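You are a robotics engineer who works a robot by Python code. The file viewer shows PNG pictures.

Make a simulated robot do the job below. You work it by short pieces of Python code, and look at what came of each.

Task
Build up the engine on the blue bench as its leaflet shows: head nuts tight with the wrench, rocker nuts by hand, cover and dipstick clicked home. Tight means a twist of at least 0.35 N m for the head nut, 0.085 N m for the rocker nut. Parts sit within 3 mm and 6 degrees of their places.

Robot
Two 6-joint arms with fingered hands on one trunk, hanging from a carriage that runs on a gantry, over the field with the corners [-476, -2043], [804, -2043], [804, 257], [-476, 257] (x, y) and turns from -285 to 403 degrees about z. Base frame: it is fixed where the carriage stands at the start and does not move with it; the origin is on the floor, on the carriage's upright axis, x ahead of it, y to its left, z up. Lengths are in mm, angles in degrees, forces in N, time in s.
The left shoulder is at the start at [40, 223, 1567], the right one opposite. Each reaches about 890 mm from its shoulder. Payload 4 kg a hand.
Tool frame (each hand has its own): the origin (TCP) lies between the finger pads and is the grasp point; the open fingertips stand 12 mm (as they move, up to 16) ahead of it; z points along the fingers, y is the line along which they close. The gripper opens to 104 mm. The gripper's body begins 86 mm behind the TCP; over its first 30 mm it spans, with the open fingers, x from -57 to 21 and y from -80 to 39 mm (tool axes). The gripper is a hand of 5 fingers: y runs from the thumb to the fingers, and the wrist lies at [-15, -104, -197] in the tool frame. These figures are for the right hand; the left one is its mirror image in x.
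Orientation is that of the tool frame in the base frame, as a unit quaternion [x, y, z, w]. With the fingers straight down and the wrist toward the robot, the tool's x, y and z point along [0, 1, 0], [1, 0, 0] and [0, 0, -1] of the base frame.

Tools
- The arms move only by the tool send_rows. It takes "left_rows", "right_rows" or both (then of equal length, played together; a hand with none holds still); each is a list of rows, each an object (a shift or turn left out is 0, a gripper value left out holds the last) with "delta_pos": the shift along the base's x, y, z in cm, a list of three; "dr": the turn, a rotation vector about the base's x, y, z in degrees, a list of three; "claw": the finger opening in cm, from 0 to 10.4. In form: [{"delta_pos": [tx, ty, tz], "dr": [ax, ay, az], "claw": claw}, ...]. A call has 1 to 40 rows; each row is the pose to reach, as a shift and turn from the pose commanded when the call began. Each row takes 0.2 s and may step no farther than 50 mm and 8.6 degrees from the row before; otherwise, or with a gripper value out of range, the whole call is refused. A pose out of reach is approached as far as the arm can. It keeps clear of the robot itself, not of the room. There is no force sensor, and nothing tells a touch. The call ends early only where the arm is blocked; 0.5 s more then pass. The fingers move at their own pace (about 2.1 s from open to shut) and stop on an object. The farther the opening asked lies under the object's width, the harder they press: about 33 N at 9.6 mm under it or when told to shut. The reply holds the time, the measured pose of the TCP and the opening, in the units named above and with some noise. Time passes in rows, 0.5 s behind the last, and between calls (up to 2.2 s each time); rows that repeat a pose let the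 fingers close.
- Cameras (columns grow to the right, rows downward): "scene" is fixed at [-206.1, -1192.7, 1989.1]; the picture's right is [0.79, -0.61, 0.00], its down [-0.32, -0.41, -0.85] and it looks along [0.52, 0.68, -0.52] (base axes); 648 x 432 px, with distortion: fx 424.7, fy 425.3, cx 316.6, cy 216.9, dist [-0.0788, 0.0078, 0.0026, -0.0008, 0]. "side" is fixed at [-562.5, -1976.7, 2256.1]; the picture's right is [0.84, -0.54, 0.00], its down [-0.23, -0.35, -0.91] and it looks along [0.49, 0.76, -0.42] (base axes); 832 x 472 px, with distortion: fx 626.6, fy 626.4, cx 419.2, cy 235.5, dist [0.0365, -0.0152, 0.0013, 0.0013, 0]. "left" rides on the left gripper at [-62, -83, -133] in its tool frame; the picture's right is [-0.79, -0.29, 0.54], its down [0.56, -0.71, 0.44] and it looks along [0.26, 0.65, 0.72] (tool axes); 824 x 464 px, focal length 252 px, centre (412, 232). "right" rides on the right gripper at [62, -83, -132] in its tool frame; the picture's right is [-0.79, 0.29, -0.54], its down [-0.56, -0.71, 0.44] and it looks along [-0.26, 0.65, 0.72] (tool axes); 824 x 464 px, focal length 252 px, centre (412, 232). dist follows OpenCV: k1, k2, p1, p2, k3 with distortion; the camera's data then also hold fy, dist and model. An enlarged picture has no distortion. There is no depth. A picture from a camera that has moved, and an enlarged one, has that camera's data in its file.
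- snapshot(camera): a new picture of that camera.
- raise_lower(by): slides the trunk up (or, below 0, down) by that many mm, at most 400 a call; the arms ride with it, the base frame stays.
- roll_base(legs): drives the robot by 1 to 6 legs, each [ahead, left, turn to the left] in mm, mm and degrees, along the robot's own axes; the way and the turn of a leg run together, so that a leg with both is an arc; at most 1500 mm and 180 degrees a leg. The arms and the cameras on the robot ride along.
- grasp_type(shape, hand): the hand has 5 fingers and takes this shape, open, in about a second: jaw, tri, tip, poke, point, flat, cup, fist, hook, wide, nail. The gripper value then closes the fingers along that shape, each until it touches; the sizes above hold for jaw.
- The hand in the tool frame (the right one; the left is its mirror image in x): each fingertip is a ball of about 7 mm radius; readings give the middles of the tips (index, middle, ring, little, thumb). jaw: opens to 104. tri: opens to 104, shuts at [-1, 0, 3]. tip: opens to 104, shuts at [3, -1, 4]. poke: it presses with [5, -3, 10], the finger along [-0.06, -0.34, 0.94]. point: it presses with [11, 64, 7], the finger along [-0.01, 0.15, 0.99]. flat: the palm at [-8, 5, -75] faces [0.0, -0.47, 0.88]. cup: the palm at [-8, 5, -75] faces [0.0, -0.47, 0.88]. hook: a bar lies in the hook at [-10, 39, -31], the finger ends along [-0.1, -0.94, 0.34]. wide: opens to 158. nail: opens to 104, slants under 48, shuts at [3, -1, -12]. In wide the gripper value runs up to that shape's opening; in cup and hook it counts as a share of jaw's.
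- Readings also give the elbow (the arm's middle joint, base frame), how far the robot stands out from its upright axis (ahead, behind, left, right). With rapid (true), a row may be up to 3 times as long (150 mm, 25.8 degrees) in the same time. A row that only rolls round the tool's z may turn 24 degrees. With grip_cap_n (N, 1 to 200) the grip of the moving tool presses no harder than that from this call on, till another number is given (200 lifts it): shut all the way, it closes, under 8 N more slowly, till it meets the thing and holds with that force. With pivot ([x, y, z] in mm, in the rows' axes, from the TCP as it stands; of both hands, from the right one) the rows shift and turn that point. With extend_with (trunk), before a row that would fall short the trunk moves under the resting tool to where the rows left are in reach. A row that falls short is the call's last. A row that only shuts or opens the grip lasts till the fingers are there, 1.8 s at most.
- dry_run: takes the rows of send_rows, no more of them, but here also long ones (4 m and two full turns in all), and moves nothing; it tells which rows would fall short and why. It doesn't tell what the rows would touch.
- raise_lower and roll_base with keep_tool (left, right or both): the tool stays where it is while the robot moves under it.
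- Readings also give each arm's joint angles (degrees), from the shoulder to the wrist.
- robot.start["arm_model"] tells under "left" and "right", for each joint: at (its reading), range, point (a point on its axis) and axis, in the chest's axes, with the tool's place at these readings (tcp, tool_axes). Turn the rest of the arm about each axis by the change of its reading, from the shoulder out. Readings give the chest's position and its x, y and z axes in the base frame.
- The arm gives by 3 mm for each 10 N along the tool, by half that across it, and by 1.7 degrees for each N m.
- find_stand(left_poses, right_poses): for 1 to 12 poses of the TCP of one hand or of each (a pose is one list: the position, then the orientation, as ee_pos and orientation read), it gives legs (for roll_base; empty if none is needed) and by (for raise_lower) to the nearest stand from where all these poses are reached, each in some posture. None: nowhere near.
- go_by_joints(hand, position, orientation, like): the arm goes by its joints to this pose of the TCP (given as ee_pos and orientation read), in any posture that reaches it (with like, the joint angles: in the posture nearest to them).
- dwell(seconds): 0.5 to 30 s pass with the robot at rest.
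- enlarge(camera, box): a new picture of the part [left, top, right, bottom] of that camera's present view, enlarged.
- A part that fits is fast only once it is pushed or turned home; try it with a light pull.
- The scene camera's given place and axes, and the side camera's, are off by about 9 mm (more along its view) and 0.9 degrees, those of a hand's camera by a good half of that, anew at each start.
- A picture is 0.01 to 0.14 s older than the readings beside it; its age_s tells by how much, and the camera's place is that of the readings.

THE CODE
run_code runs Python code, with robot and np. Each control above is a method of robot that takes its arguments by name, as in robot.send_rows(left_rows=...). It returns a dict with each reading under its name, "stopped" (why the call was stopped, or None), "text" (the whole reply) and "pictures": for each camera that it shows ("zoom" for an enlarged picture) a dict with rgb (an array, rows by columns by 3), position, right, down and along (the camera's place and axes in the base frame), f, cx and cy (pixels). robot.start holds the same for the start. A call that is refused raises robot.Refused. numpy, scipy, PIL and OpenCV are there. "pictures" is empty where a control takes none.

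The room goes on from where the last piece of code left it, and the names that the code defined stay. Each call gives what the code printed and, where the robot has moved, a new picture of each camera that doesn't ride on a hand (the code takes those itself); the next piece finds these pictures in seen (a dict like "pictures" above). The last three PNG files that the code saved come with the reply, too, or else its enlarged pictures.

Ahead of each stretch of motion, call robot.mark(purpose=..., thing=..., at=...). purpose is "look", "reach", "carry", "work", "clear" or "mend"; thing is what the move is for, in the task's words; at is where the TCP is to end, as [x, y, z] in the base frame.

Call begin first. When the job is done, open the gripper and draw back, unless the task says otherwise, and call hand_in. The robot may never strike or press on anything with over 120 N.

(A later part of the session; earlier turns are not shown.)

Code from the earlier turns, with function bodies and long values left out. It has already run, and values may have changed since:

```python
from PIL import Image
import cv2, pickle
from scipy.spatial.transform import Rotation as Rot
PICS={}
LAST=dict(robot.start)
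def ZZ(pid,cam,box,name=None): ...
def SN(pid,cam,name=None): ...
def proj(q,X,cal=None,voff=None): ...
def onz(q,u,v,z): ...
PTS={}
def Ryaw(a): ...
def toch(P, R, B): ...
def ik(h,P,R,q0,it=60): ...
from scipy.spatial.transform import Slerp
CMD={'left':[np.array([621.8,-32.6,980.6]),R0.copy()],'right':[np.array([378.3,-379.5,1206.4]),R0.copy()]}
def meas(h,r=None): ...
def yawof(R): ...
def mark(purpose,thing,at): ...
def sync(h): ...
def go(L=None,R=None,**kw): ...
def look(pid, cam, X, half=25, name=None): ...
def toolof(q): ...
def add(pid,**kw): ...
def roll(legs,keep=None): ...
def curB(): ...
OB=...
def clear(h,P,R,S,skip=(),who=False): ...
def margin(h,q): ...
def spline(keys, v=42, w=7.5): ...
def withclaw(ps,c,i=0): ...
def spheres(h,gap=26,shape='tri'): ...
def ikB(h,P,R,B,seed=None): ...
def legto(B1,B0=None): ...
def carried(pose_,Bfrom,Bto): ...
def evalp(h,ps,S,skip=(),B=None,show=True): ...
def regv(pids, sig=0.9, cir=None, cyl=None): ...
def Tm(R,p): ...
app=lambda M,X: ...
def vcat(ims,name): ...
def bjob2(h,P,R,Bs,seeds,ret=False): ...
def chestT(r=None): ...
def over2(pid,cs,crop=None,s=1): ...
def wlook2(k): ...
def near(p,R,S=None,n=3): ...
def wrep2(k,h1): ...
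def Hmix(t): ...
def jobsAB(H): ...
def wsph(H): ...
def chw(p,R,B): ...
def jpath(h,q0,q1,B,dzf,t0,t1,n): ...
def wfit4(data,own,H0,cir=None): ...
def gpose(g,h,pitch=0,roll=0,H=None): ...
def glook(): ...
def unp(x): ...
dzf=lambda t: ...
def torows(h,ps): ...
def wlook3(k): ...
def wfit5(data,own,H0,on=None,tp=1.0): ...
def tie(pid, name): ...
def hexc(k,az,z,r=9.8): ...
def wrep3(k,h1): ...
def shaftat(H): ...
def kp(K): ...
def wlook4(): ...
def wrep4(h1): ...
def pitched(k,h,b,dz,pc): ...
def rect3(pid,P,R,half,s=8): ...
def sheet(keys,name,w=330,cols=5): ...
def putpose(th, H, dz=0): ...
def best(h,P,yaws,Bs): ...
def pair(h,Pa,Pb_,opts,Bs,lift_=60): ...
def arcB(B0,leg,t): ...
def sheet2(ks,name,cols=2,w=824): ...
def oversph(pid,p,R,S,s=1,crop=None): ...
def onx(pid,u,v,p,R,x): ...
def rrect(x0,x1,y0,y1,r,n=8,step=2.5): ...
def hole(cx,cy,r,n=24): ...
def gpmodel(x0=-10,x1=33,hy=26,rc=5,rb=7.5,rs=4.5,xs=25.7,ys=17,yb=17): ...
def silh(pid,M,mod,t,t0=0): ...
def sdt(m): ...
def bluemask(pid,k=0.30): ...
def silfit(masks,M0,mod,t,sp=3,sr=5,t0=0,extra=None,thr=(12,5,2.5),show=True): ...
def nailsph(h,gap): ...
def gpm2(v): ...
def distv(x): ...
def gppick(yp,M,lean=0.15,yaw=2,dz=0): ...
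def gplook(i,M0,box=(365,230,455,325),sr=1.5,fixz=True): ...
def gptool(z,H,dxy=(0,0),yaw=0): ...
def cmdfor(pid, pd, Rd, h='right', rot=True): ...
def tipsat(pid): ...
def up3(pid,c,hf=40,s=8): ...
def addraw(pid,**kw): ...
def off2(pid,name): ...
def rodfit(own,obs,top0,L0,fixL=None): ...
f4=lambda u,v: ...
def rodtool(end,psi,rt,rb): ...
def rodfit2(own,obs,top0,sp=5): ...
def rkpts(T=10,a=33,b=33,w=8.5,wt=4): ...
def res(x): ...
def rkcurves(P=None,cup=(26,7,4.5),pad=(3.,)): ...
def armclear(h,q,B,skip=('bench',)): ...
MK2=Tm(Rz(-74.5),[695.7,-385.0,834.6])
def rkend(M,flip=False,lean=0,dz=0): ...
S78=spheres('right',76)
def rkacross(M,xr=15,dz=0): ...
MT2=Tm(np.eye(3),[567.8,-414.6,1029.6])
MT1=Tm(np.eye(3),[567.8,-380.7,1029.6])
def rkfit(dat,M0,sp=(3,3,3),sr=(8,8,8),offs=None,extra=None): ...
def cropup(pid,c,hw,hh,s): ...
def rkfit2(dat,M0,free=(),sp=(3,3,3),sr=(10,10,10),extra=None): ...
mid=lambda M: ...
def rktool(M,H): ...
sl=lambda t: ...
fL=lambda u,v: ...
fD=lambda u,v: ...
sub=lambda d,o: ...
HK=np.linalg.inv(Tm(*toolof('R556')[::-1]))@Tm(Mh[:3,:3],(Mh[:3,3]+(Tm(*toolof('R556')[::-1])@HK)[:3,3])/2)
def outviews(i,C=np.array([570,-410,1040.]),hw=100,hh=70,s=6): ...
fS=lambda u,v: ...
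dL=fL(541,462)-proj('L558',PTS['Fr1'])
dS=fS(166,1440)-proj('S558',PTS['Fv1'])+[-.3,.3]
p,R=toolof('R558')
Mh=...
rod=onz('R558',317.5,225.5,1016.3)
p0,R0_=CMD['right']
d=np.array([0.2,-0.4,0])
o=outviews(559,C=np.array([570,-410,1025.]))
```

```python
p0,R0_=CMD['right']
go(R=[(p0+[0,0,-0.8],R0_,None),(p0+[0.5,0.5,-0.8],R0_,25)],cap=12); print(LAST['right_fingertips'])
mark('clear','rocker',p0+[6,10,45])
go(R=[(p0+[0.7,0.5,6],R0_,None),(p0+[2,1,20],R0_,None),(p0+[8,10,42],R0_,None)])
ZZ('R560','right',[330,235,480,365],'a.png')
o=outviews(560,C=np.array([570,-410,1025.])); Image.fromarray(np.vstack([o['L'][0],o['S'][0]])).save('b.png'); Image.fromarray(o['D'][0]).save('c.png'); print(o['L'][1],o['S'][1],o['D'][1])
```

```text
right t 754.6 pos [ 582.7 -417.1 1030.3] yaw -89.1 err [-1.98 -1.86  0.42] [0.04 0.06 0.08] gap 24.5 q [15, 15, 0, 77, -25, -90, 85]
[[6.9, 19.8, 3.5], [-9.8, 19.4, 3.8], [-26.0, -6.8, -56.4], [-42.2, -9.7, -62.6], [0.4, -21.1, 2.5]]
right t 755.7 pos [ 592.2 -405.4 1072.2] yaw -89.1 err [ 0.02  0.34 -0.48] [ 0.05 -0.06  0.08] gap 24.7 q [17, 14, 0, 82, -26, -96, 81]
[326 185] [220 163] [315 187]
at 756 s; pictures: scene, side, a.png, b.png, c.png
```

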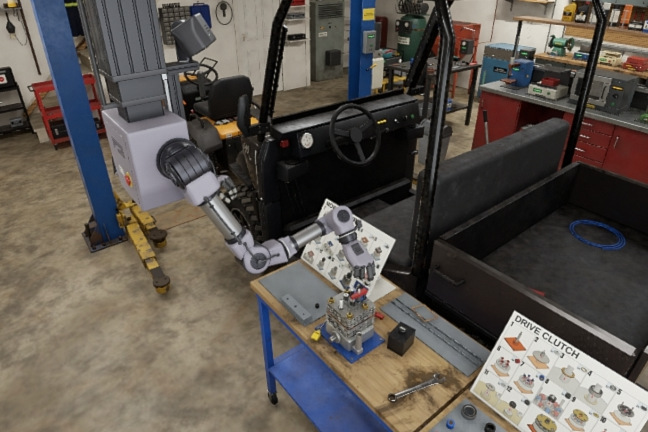

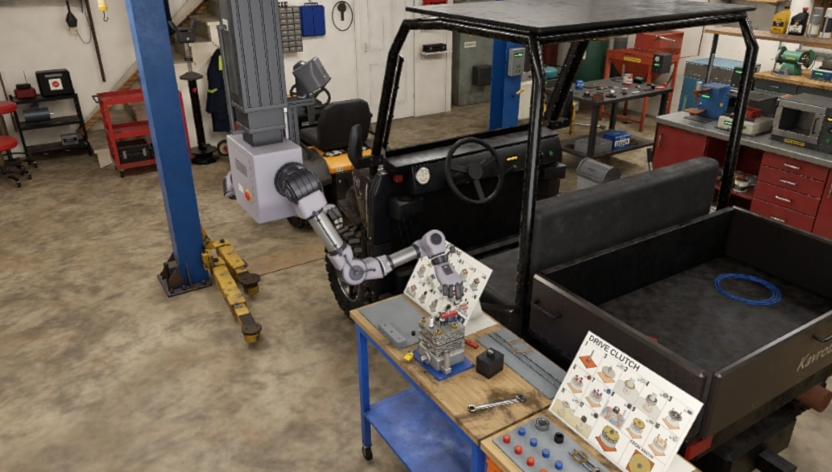

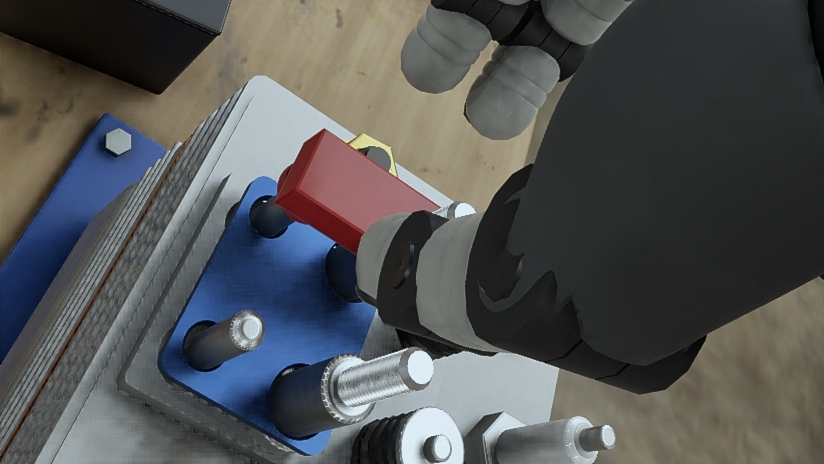

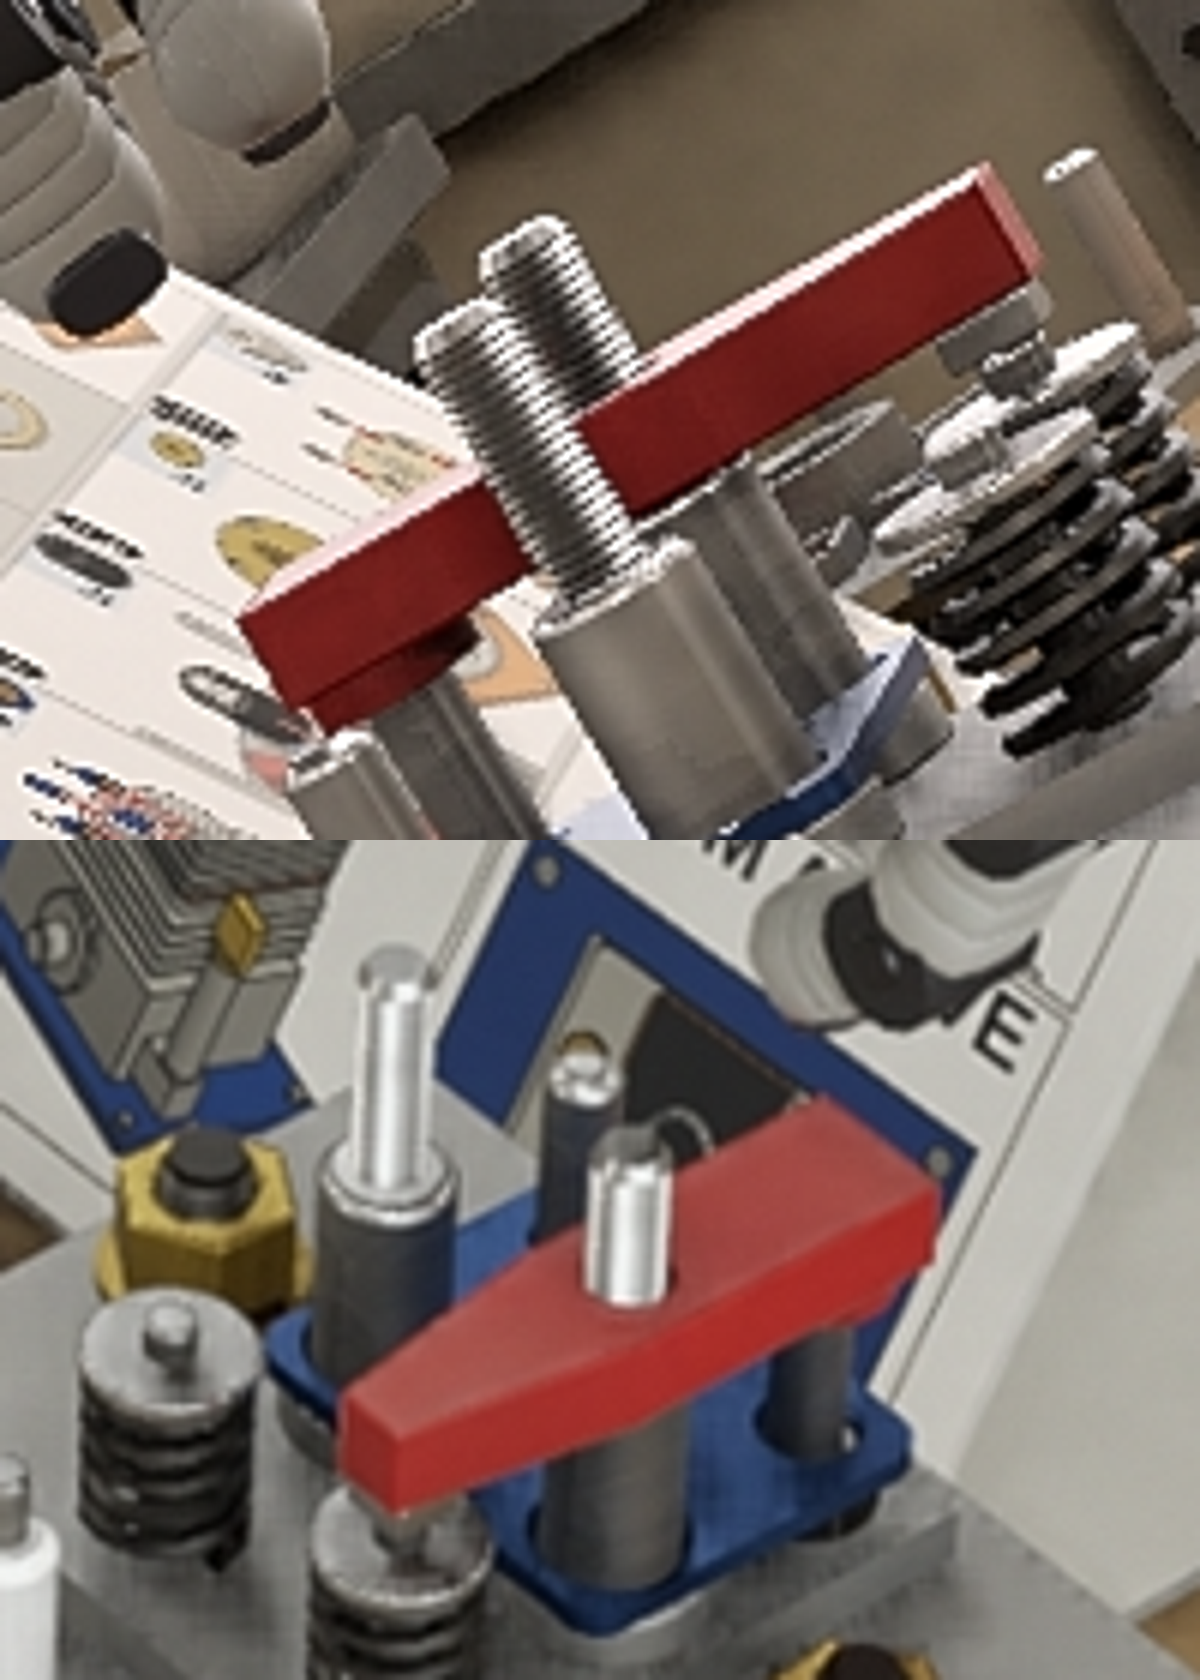

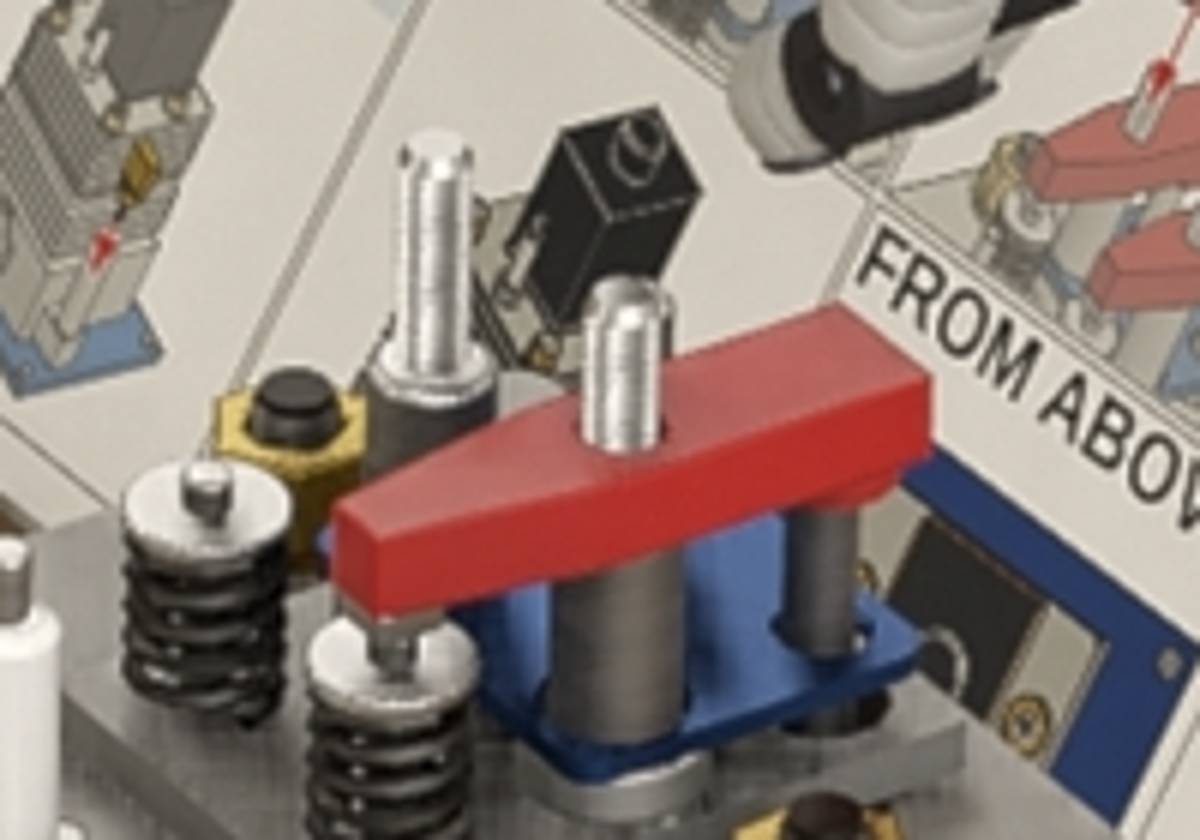

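```python
oL,oS,oD=o['L'][1],o['S'][1],o['D'][1]
fL=lambda u,v:oL+np.array([u,v])/6; fS=lambda u,v:oS+np.array([u,v-840])/6; fD=lambda u,v:oD+np.array([u,v])/6
dL=fL(522,232)-proj('L560',PTS['Fr2']); dS=fS(630,1147)-proj('S560',PTS['Fr2']); dD=fD(627,295)-proj('D560',PTS['Fr2'])
add('R560',Fr1=(420,367),Fv1=(440,448),Fplug=(607,436)); regv(['R560'],sig=1.5)
Mh=rkfit2({'R560':dict(w2t=(324,128),w1t=(298,187),w1b=(276,203)),'L560':sub(dict(w1t=fL(239,620),w1b=fL(291,708),t1b=fL(1026,277),t2b=fL(1046,266),t1t=fL(977,185)),dL),
 'S560':sub(dict(t1t=fS(343,1392),t2t=fS(397,1438),t2b=fS(395,1513),w1t=fS(824,1097),w2t=fS(938,1192),w2b=fS(935,1262)),dS),
 'D560':sub(dict(t1t=fD(335,503),t2t=fD(378,538),t2b=fD(376,616),w1t=fD(835,302),w2t=fD(931,378),w2b=fD(930,455)),dD)},MT2)
MR2=Mh.copy(); OB['rk2']=('b',(567.8,-414.6,1024.5),(33,8.5,5.2),0)
print('rod1',onz('R560',250.5,329.5,1016.3))
# stand search
pK2,RK2=rkend(MK2,0,1.5); pT,RT_=rkend(MT1)
rng=np.random.default_rng(1); Bs=np.array([100,-60,-25,1380])+np.array([160,200,45,140])*rng.random((2500,4)); Bs=np.r_[Bs,[[114,80,0,z] for z in(1380,1400,1420)]]
seeds=[[15,10,0,60,-30,-60,80],[0,25,0,95,15,-60,10],[15,15,0,70,50,-70,-70]]
def mm(P,R): return bjob2('right',P,R,Bs,seeds)
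m_k2=np.minimum(mm(pK2,RK2),mm(pK2+[0,0,120],RK2)); m_pl=np.minimum(mm(pT,RT_),mm(pT+[0,0,50],RT_))
m_sc=np.array([np.minimum(mm([567.8,-380.7,1045],Ryaw(y)),mm([567.8,-414.6,1045],Ryaw(y))) for y in range(-120,121,30)])
m_n=np.max([np.minimum(mm([543,-212,840],Ryaw(y)),mm([595,-231,840],Ryaw(y))) for y in(30,60,90)],0)
span=(m_sc>6).sum(0); w=np.minimum.reduce([m_k2,m_pl,m_n]); sc=np.minimum(w,14)+span*2.5-np.linalg.norm((Bs-[114,80,0,1516])*[1,1,3,.5],axis=1)/40
for i in list(np.argsort(-sc)[:8])+[-3,-2,-1]: print(Bs[i].round(0),m_k2[i].round(),m_pl[i].round(),m_n[i].round(),m_sc[:,i].round(0))
```

```text
R560 off [-0.    0.93 -0.92] [ 0.02 -0.   -0.01] res [-0.3 -0.2  1.   0.2 -0.5  0.1]
hole [ 567.9 -415.  1028.5] az -1.2 pitch 0.3 roll 2.0 offs [] res [-0.6 -0.5 -2.1 -0.2 -2.3 -1.   0.5 -3.   1.8 -0.2  2.8  1.2  1.  -0.4  0.1 -2.1 -0.3 -0.5 -0.7 -0.6 -1.8  0.5 -0.6 -1.5 -0.6 -1.7 -1.9  0.7  1.3 -0.6  0.9
  0.   0.6  1.6  2.6 -1.   1.2 -0.3  0.3  1.3]
rod1 [ 592.97 -381.48 1016.3 ]
[ 172.   40.   -4. 1465.] 17.0 15.0 21.0 [-99.   7.  20.  20.  16.  10.  13.   7. -99.]
[ 208.   26.   -2. 1513.] 15.0 14.0 21.0 [-99.  12.  22.  20.  16.   8.  10.  17. -99.]
[ 186.   11.   -3. 1484.] 15.0 12.0 18.0 [-99.   9.  16.  19.  17.  13.  14.  10. -99.]
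[ 172.    8.   -4. 1467.] 15.0 12.0 17.0 [-99.   7.  14.  19.  17.  14.  15.   7. -99.]
[ 194.   26.   -2. 1506.] 12.0 15.0 21.0 [-99.  11.  22.  21.  17.   9.  11.  16. -99.]
[ 157.   86.  -13. 1395.] 14.0 22.0 19.0 [-99.   6.  15.  20.  25.  22.   9. -99. -99.]
[ 188.   78.   -9. 1455.] 15.0 18.0 22.0 [-99.   9.  21.  22.  18.  14.  17.  -1. -99.]
[ 184.   65.  -11. 1438.] 15.0 17.0 18.0 [-99.   9.  17.  22.  21.  18.  18. -99. -99.]
[ 114.   80.    0. 1380.] 27.0 -99.0 33.0 [-99. -99.   7.  12. -99.  -5.   7.  -0. -99.]
[ 114.   80.    0. 1400.] 20.0 -6.0 32.0 [-99.  -2.  10.  15.   0.  -0.   9.   1. -99.]
[ 114.   80.    0. 1420.] 10.0 4.0 31.0 [-99.   1.  14.  17.   5.   3.  10.   2. -99.]
at 756 s; pictures: none, as the robot has not moved
```

```python
T4=[208.,26.,-2.,1516.]; B0=curB(); leg=legto(T4,B0); print(leg)
sync('right'); sync('left')
for t in np.linspace(0,1,5):
    Bt=arcB(B0,leg,t); pr=carried(meas('right'),B0,Bt); pl_=carried(meas('left'),B0,Bt)
    print(np.round(Bt,0),pr[0].round(0),clear('right',*pr,spheres('right',26),who=True),armclear('right',LAST['right_joint angles'],Bt),pl_[0].round(0),clear('left',*pl_,spheres('left',22),who=True))
keys=[pr,(np.array([700,-425,1000.]),RK2),(pK2+[3,-10,80],RK2),(pK2+[0,0,32],RK2)]
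rowsR=spline(keys,v=34,w=6)+[(pK2+[0,0,22],RK2,None),(pK2,RK2,None)]
qq=np.array(LAST['right_joint angles'])
for p,R,_ in rowsR:
    qq,e=ik('right',*toch(p,R,T4),qq); print(p.round(0),round(margin('right',qq)),[(a,b) for a,b,_,_ in near(p,R,S78,3)],armclear('right',qq,T4))
```

```text
[95.28753627364719, -54.21024289600906, -1.95416338616801]
[ 114.   82.   -0. 1515.] [ 592. -405. 1072.] (np.float64(22.8), 'rs2') (189.0, 'rs1') [ 500.  374. 1080.] (np.float64(360.0), 'bench')
[ 137.   68.   -1. 1515.] [ 612. -423. 1072.] (np.float64(31.7), 'rk2') (179.0, 'rs1') [ 527.  357. 1080.] (np.float64(348.5), 'bench')
[ 161.   54.   -1. 1515.] [ 631. -441. 1072.] (np.float64(40.7), 'rk2') (170.0, 'rs1') [ 553.  340. 1080.] (np.float64(325.7), 'leaflet')
[ 185.   40.   -2. 1515.] [ 650. -459. 1072.] (np.float64(56.7), 'rk2') (161.0, 'rs1') [ 579.  322. 1080.] (np.float64(297.4), 'leaflet')
[ 208.   26.   -2. 1515.] [ 670. -477. 1072.] (np.float64(78.0), 'rk2') (153.0, 'rs1') [ 604.  304. 1080.] (np.float64(269.2), 'leaflet')
[ 685. -457. 1050.] 21 [(73.7, 'rk2'), (81.0, 'rod2'), (85.4, 'gplate')] (145.0, 'rs1')
[ 696. -439. 1024.] 25 [(58.9, 'rk2'), (72.8, 'rod2'), (76.9, 'engine')] (132.0, 'rs1')
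[ 700. -423.  996.] 23 [(48.3, 'rk2'), (57.3, 'rod2'), (62.1, 'gplate')] (117.0, 'rs1')
[ 700. -410.  965.] 21 [(42.7, 'engine'), (44.6, 'rk2'), (47.0, 'gplate')] (101.0, 'rs1')
[ 699. -400.  932.] 20 [(31.7, 'rk2'), (33.4, 'engine'), (37.1, 'rod1')] (87.0, 'rs1')
[ 698. -391.  900.] 19 [(23.4, 'engine'), (26.8, 'gplate'), (28.7, 'block')] (75.0, 'rs1')
[ 696. -385.  866.] 19 [(11.9, 'engine'), (19.8, 'leaflet'), (22.5, 'block')] (55.0, 'engine')
[ 696. -385.  856.] 19 [(11.9, 'engine'), (16.1, 'leaflet'), (19.1, 'bench')] (47.0, 'engine')
[ 696. -385.  834.] 13 [(-2.9, 'bench'), (10.4, 'leaflet'), (11.9, 'engine')] (31.0, 'engine')
at 756 s; pictures: none, as the robot has not moved
```

```python
mark('reach','rocker',pK2)
r=roll([legto(T4)]); print(r['stopped']); sync('right'); sync('left')
p0,R0_=CMD['right']
keys=[(p0,R0_),(np.array([700,-425,1000.]),RK2),(pK2+[3,-10,80],RK2),(pK2+[0,-2,48],RK2)]
rowsR=withclaw(spline(keys,v=34,w=6)+[(pK2+[0,-1,38],RK2,None)],78)
o=evalp('right',rowsR,S78,show=False)
go(R=rowsR,cap=12); print(LAST['right_fingertips'])
ZZ('R561','right',[330,215,500,385]); SN('R561f','right'); look('L561','left',[690,-330,930],half=70); look('D561','side',[690,-360,930],half=90)
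cs=[app(MK2,c) for c in rkcurves()]
vcat([np.hstack([over2('R561',cs),PICS['R561f']['rgb']]),np.hstack([PICS['L561']['rgb'],cv2.resize(PICS['D561']['rgb'],(824,464))])],'a.png')
```

```text
left t 757.2 pos [ 602.3  305.6 1081. ] yaw -61.9 err [ 1.19 -0.32  0.2 ] [ 0.11  0.06 -0.08] gap 22.3 q [-15, 50, 0, 98, 130, -55, -91]
right t 757.2 pos [ 667.1 -476.9 1072. ] yaw -90.9 err [-0.91 -1.18 -0.5 ] [-0.13  0.19 -0.01] gap 24.7 q [17, 14, 0, 82, -26, -96, 81]
chest [ 205.3   26.6 1515.2] -1.87
None
min margin 18.9 max step 8 min clear 11.9
right t 759.8 pos [ 695.8 -386.   871.1] yaw -74.7 err [ 0.19  0.02 -1.2 ] [ 0.39 -0.07 -0.21] gap 80.9 q [18, 3, 0, 45, -39, -56, 93]
[[10.2, 46.3, 4.2], [-10.2, 46.0, 4.3], [-26.0, -6.3, -54.9], [-42.2, -9.7, -62.6], [-0.3, -46.6, 3.1]]
at 760 s; pictures: scene, side, a.png
```

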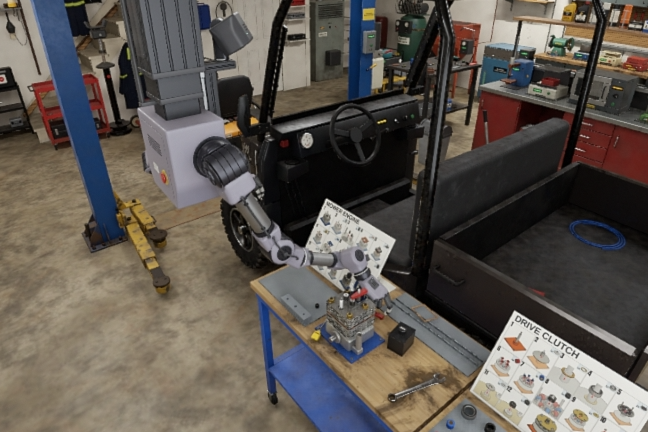

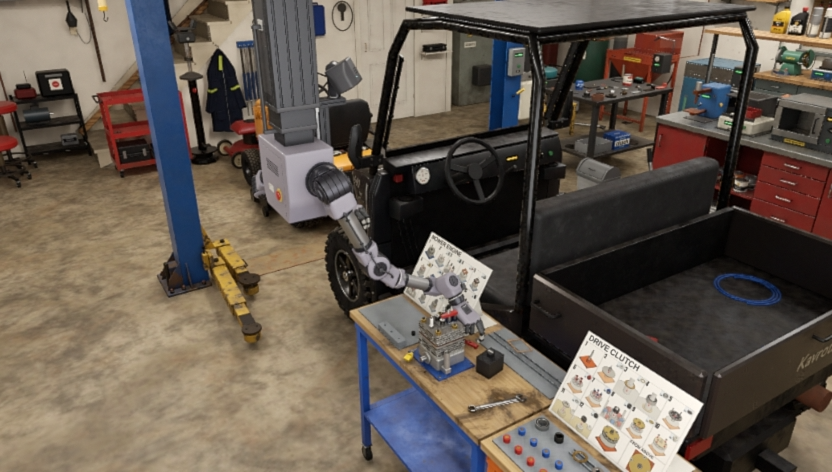

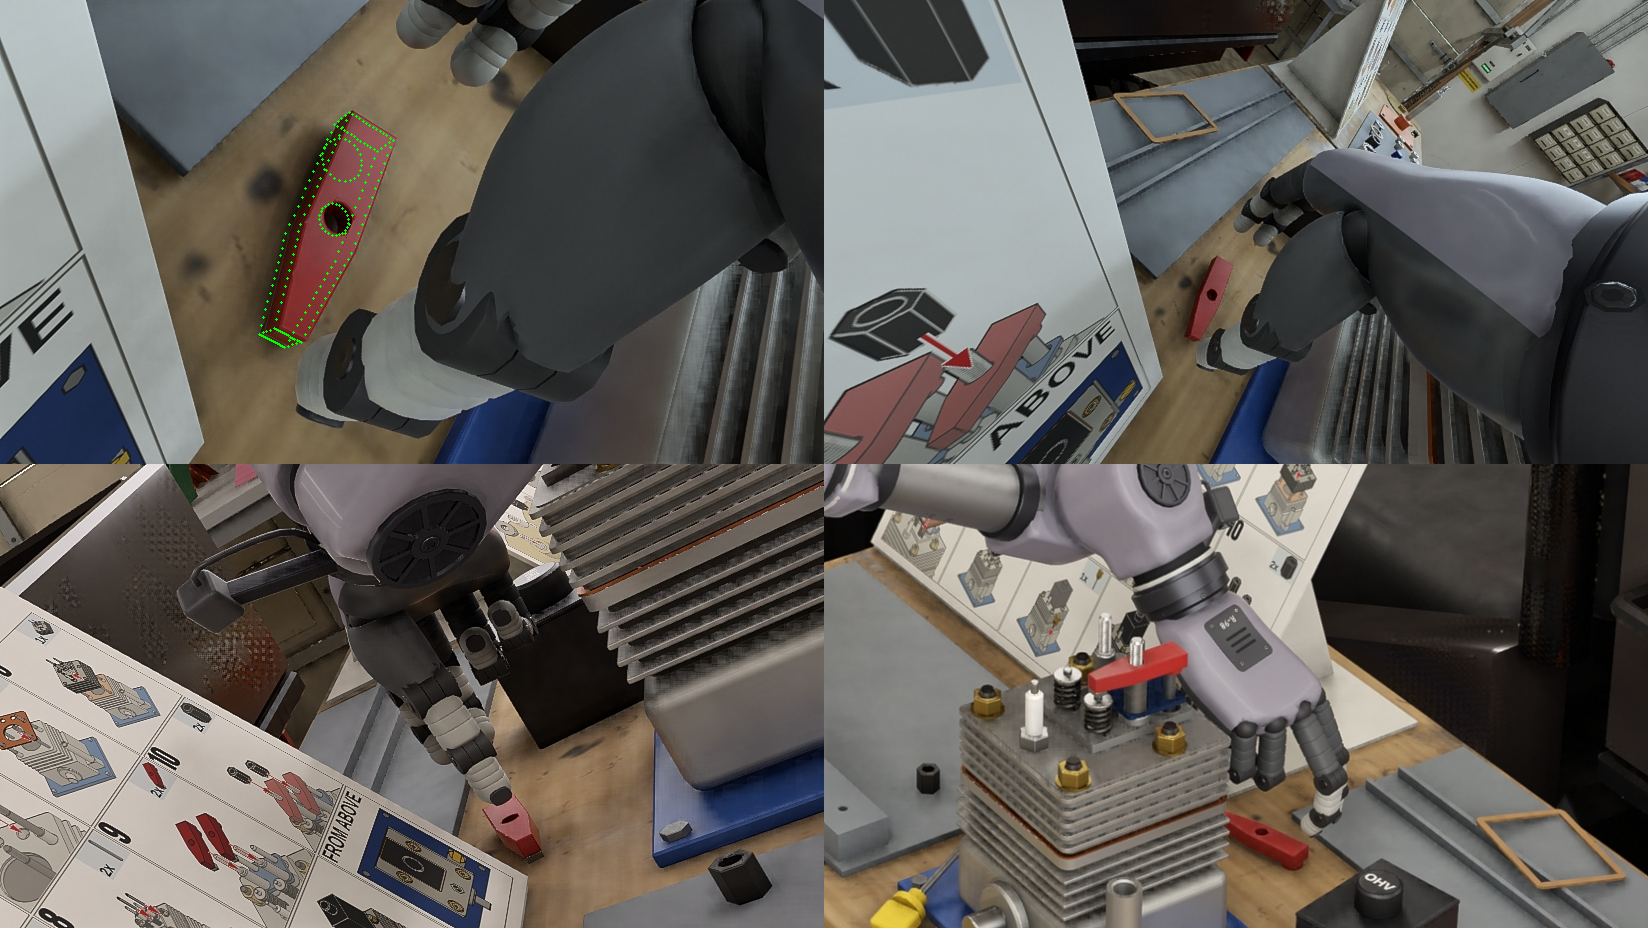

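```python
ZZ('R561z','right',[360,250,440,350],'a.png')
M_=rkfit({'R561':dict(w1t=(353,111),w2t=(396,137),t1t=(276,329),t2t=(303,342),t1b=(259,335),h=(338,218))},MK2,sp=(3,3,.3),sr=(.3,.3,3))
pk,Rk=rkend(M_,0,1.5,dz=0.3); c=cmdfor('R561',pk,Rk,rot=False)[0]; p0=CMD['right'][0]; print(c-p0,pk)
go(R=[(np.r_[c[:2],p0[2]-12],Rk,None),(c+[0,0,12],Rk,None),(c+[0,0,4],Rk,None)],cap=12)
ZZ('R562','right',[350,215,480,335],'a.png'); look('L562','left',[690,-330,900],half=70,name='b.png')
```

```text
hole [ 695.2 -385.4  834.9] az -74.7 pitch 0.2 roll 0.0 res [-1.1  0.9 -0.2  2.4  0.4 -0.9 -0.1 -0.2  1.9 -1.2 -1.3  1. ]
[ -0.37   2.04 -37.19] [ 695.08 -385.42  834.87]
right t 760.7 pos [ 693.7 -384.3  838.6] yaw -74.7 err [-1.54 -0.32 -0.5 ] [ 0.39 -0.07 -0.03] gap 80.9 q [22, 3, 0, 31, -44, -48, 101]
at 761 s; pictures: scene, side, a.png, b.png
```

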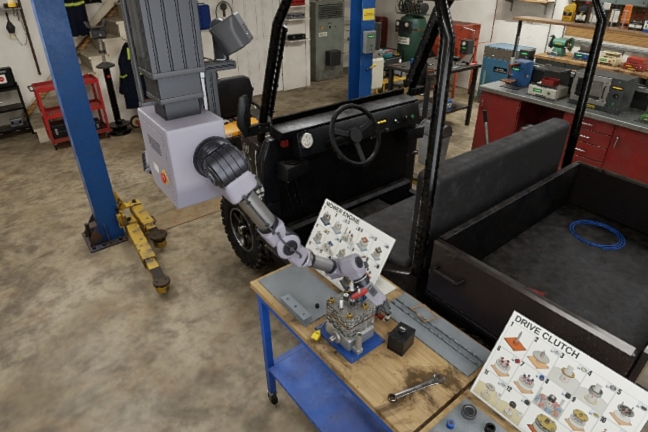

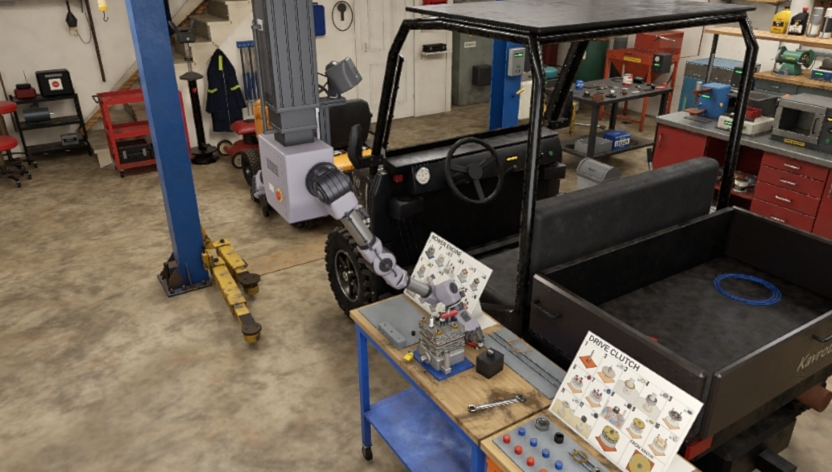

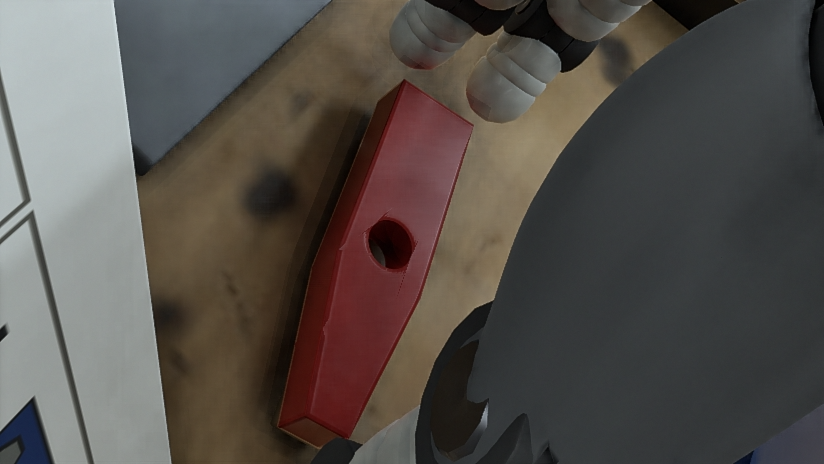

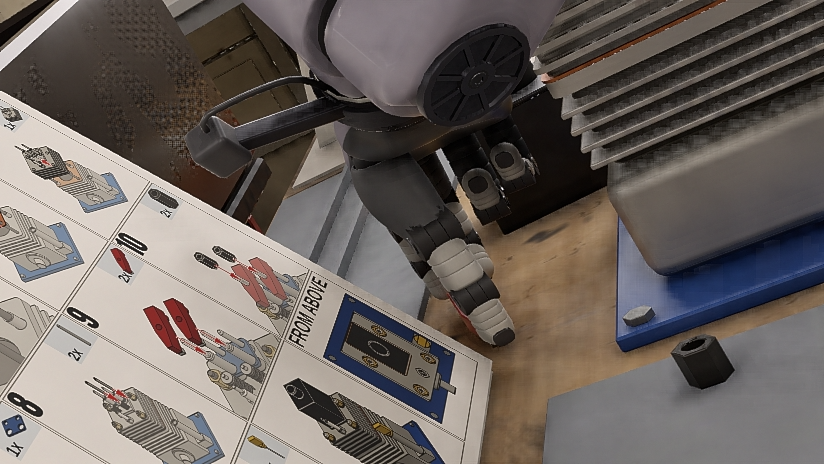

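```python
M2=rkfit({'R562':dict(w1t=(405,80),w2t=(473,124),t1t=(308,414),t2t=(349,436),t1b=(277,426),h=(391,244))},M_,sp=(3,3,.5),sr=(.3,.3,3))
p,R=toolof('R562'); tp=app(np.linalg.inv(M2),p+np.array(LAST['right_fingertips'])[[0,1,4]]@R.T); print(tp.round(1))
m=(tp[0]+tp[1])/4+tp[2]/2; d=-M2[:3,:3]@(m-[0,0,-3.8]); print(d)
```

```text
hole [ 695.1 -385.3  835. ] az -74.0 pitch 0.3 roll 0.0 res [-0.3 -0.3  0.1  0.6 -0.7 -0.1  0.3  0.3  0.9 -0.5 -0.3  0.1]
[[ 45.8   8.4  -0.2]
 [ 45.3 -12.   -0.9]
 [-47.1  -1.2   1.5]]
[ 1.7  -0.35 -4.24]
at 761 s; pictures: none, as the robot has not moved
```

```python
p0,R0_=CMD['right']; p1=p0+d+[0.2,0,0.2]
go(R=[(p0+d*[1,1,.5],R0_,73),(p1,R0_,None),(p1,R0_,52)],cap=10); print(LAST['right_fingertips'])
ZZ('R563','right',[350,215,480,345])
mark('carry','rocker',pT)
go(R=[(p1+[0,0,6],R0_,None),(p1+[0.5,-1,16],R0_,None),(p1+[1,-3,34],R0_,None)],cap=10); print(LAST['right_fingertips'])
ZZ('R564','right',[350,215,480,345]); sheet2(['R563','R564'],'a.png')
look('L564','left',[695,-385,865],half=15); look('D564','side',[695,-385,865],half=15); look('S564','scene',[695,-385,865],half=15)
C=np.array([696,-388,865.]); a,oD=cropup('D564',proj('D564',C),75,50,8); b,oS=cropup('S564',proj('S564',C),75,50,8); Image.fromarray(np.vstack([a,b])).save('b.png'); print(oD,oS)
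```

```text
right t 762.6 pos [ 695.3 -383.8  835.6] yaw -74.5 err [-1.84  0.53  0.53] [ 0.38 -0.07  0.19] gap 61.0 q [23, 3, 0, 28, -45, -47, 103]
[[8.1, 37.4, 4.2], [-10.4, 37.4, 3.6], [-25.7, -6.7, -59.5], [-42.0, -10.2, -66.3], [0.3, -39.2, 3.2]]
right t 763.7 pos [ 696.5 -387.8  868.3] yaw -74.5 err [-1.64 -0.47 -0.77] [ 0.38 -0.07  0.19] gap 61.0 q [18, 3, 0, 44, -39, -55, 93]
[[8.1, 37.4, 4.2], [-10.4, 37.4, 3.6], [-26.5, -4.6, -66.7], [-43.6, -8.1, -69.5], [0.3, -39.2, 3.2]]
[347 188] [247 167]
at 764 s; pictures: scene, side, a.png, b.png
```

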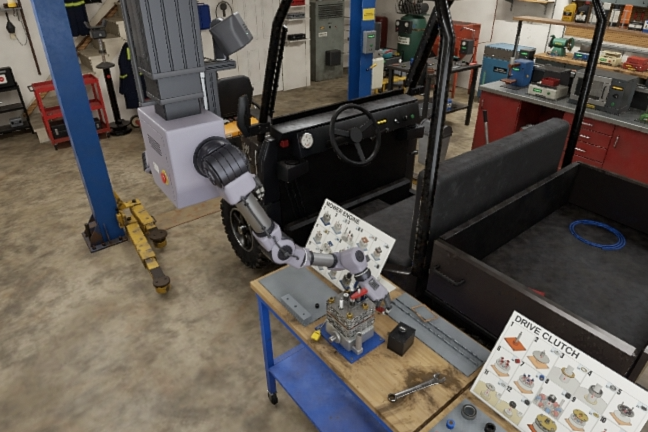

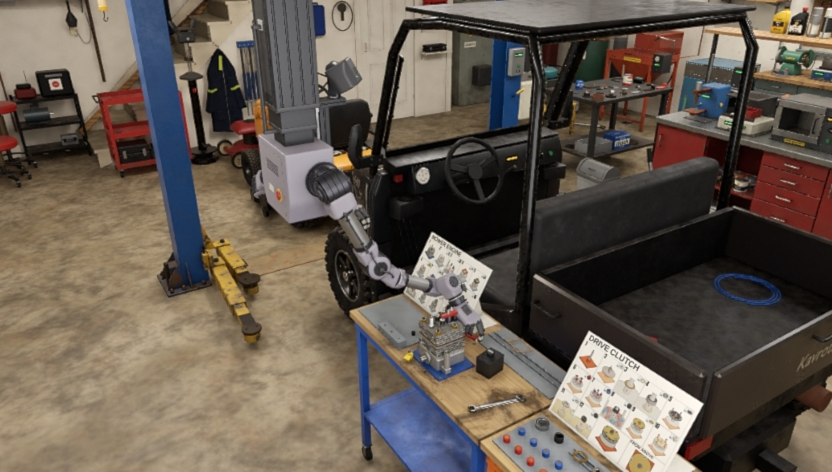

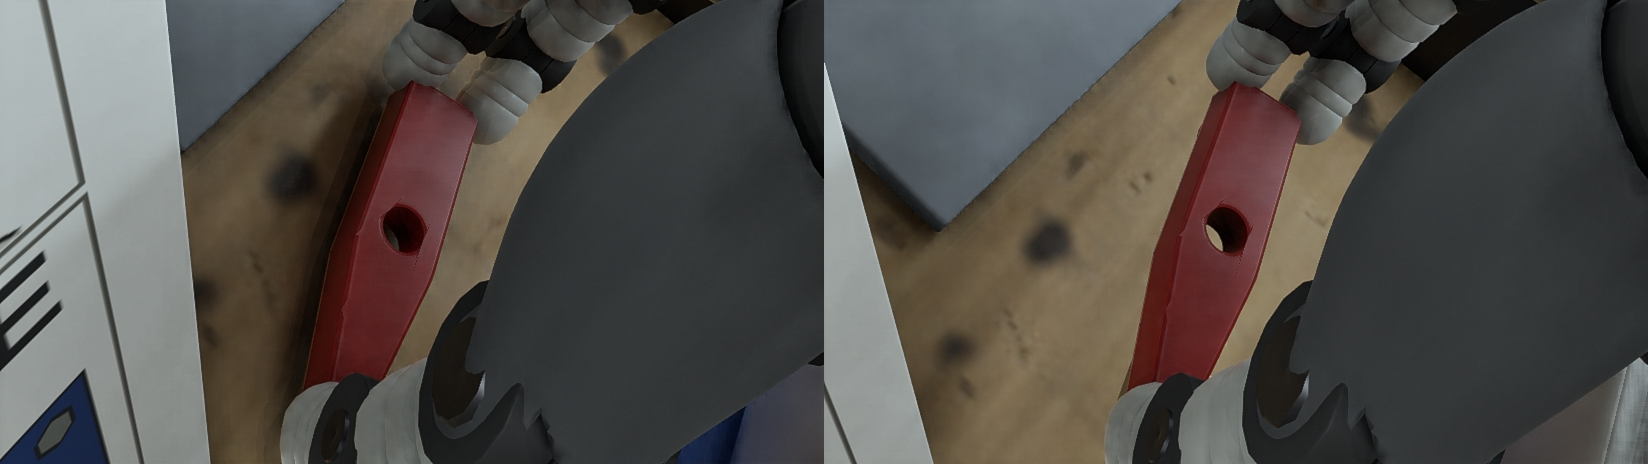

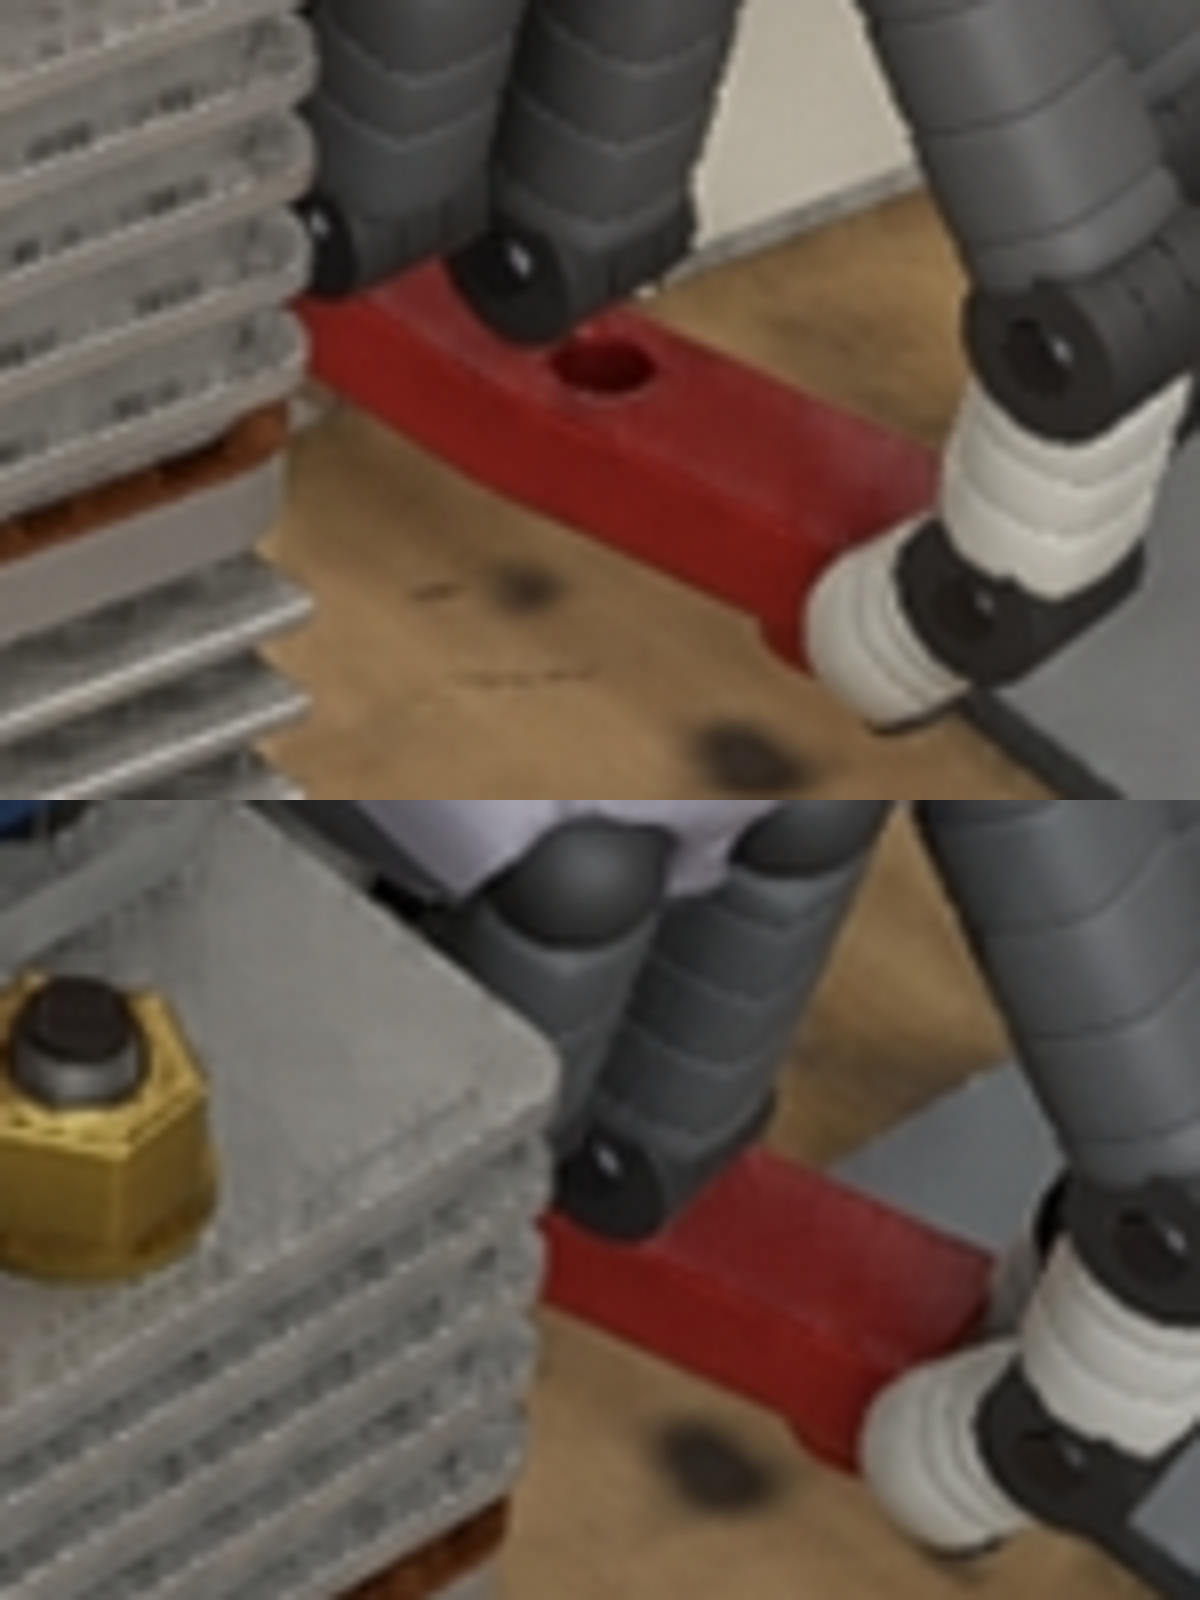

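```python
M3=rkfit({'R563':dict(w1t=(413,81),w2t=(477,122),h=(404,228),m2t=(432,283),m1b=(331,250))},M2,sp=(3,3,.3),sr=(.5,.5,3))
H0=np.linalg.inv(Tm(*toolof('R563')[::-1]))@M3
M4=rkfit({'R564':dict(w1t=(411,81),w2t=(476,121),h=(403,229),m2t=(431,283),m1b=(330,250))},Tm(*toolof('R564')[::-1])@H0,sp=(.5,.5,.5),sr=(2,2,2))
HK=np.linalg.inv(Tm(*toolof('R564')[::-1]))@M4; print(HK.round(2))
pH,RH=rktool(Tm(np.eye(3),[567.8,-380.7,1044.3+10+9]),HK); print(pH,yawof(RH),ikB('right',pH,RH,curB()))
Srk=np.r_[spheres('right',62),[[*app(HK,np.array([x,0,-7.])),8] for x in(-28,-14,0,14,26)]]
p0,R0_=CMD['right']; sl=Slerp([0,1],Rot.from_matrix([R0_,RH]))
keys=[(p0,R0_),(p0+[3,-8,50],R0_),(np.array([698,-412,1000.]),sl(.12).as_matrix()),(np.array([660,-400,1072.]),sl(.5).as_matrix()),(pH+[25,-2,18],sl(.92).as_matrix()),(pH+[3,0,8],RH)]
rowsR=spline(keys,v=32,w=7)+[(pH+[1,0,2],RH,None),(pH,RH,None)]
o=evalp('right',rowsR,Srk)
print(near(*rktool(MT1,HK),spheres('right',74),4))
```

```text
hole [ 694.3 -383.9  834.9] az -74.6 pitch -1.8 roll 0.5 res [ 1.2 -1.8  0.3 -0.4  0.1  2.  -0.2 -2.1 -1.1  2.5]
hole [ 696.1 -387.   867.7] az -74.6 pitch -2.6 roll 0.2 res [ 1.1 -1.4 -0.4  0.6  0.2  0.5  0.2 -3.  -0.8  2.4]
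[[-0.    1.    0.03  0.28]
 [ 1.   -0.    0.04 -0.74]
 [ 0.04  0.03 -1.    1.33]
 [ 0.    0.    0.    1.  ]]
[ 568.49 -381.01 1064.65] -0.01808344441686897 (np.float64(17.2), array([-28.,  44.,   0., 123.,  23., -50.,  26.]))
[ 701. -392.  900.] -75 m 19 step 9 (np.float64(25.5), 'engine') [ 17.   4.   0.  53. -36. -61.  88.]
[ 701. -398.  930.] -73 m 20 step 9 (np.float64(33.4), 'rk2') [ 15.   5.   0.  62. -33. -66.  83.]
[ 700. -405.  960.] -70 m 21 step 8 (np.float64(41.4), 'engine') [ 13.   6.   0.  70. -30. -69.  76.]
[ 699. -411.  990.] -67 m 22 step 8 (np.float64(47.0), 'rk2') [ 11.   8.   0.  78. -26. -72.  70.]
[ 695. -411. 1016.] -61 m 24 step 7 (np.float64(53.1), 'rk2') [  9.   9.   0.  85. -22. -74.  62.]
[ 688. -409. 1038.] -54 m 25 step 7 (np.float64(62.7), 'rk2') [  6.  11.   0.  93. -18. -75.  55.]
[ 677. -405. 1056.] -47 m 27 step 7 (np.float64(54.5), 'rk2') [  4.  13.   0. 100. -13. -76.  49.]
[ 666. -402. 1069.] -41 m 29 step 6 (np.float64(50.1), 'rk2') [  0.  16.   0. 106.  -8. -76.  44.]
[ 654. -398. 1074.] -34 m 30 step 5 (np.float64(44.9), 'rk2') [ -3.  19.   0. 110.  -2. -74.  39.]
[ 642. -394. 1077.] -27 m 27 step 6 (np.float64(40.4), 'rs1') [ -6.  23.   0. 113.   3. -72.  36.]
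[ 629. -390. 1080.] -20 m 23 step 6 (np.float64(31.6), 'rs1') [-10.  27.   0. 117.   9. -69.  33.]
[ 613. -387. 1082.] -14 m 20 step 6 (np.float64(26.0), 'rs1') [-15.  32.   0. 120.  14. -65.  30.]
[ 596. -383. 1083.] -7 m 17 step 6 (np.float64(22.0), 'rs1') [-21.  39.   0. 123.  20. -60.  29.]
[ 571. -381. 1073.] 0 m 16 step 9 (np.float64(12.1), 'rs1') [-28.  45.   0. 124.  23. -51.  28.]
[ 569. -381. 1067.] 0 m 17 step 1 (np.float64(5.9), 'rs1') [-28.  44.   0. 123.  23. -50.  27.]
[ 568. -381. 1065.] 0 m 17 step 0 (np.float64(3.9), 'rs1') [-28.  44.   0. 123.  23. -50.  26.]
min margin 16.4 max step 9 min clear 3.9
[(8.0, 'v1', [0.0, -44.0, 4.0], [524.0, -381.0, 1026.0]), (12.3, 'rk2', [-9.0, 44.0, 4.0], [613.0, -390.0, 1028.0]), (13.2, 'plug', [0.0, -44.0, 4.0], [524.0, -381.0, 1026.0]), (14.3, 'rod1', [-9.0, 44.0, 4.0], [613.0, -390.0, 1028.0])]
at 764 s; pictures: none, as the robot has not moved
```

```python
go(R=rowsR,cap=10); print(LAST['right_fingertips'])
ZZ('R565','right',[320,215,490,375],'a.png')
o=outviews(565,C=np.array([570,-385,1042.])); Image.fromarray(o['L'][0]).save('b.png'); Image.fromarray(np.vstack([o['S'][0],o['D'][0]])).save('c.png'); print(o['L'][1],o['S'][1],o['D'][1])
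```

```text
right t 767.4 pos [ 568.2 -379.9 1063.3] yaw -0.2 err [-0.29  1.11 -1.35] [ 0.19  0.27 -0.17] gap 60.9 q [-28, 43, 0, 123, 22, -50, 26]
[[8.1, 37.4, 4.2], [-10.4, 37.4, 3.6], [-26.5, -4.6, -66.7], [-43.6, -8.1, -69.5], [0.3, -39.2, 3.2]]
[305 168] [192 118] [293 146]
at 767 s; pictures: scene, side, a.png, b.png, c.png
```

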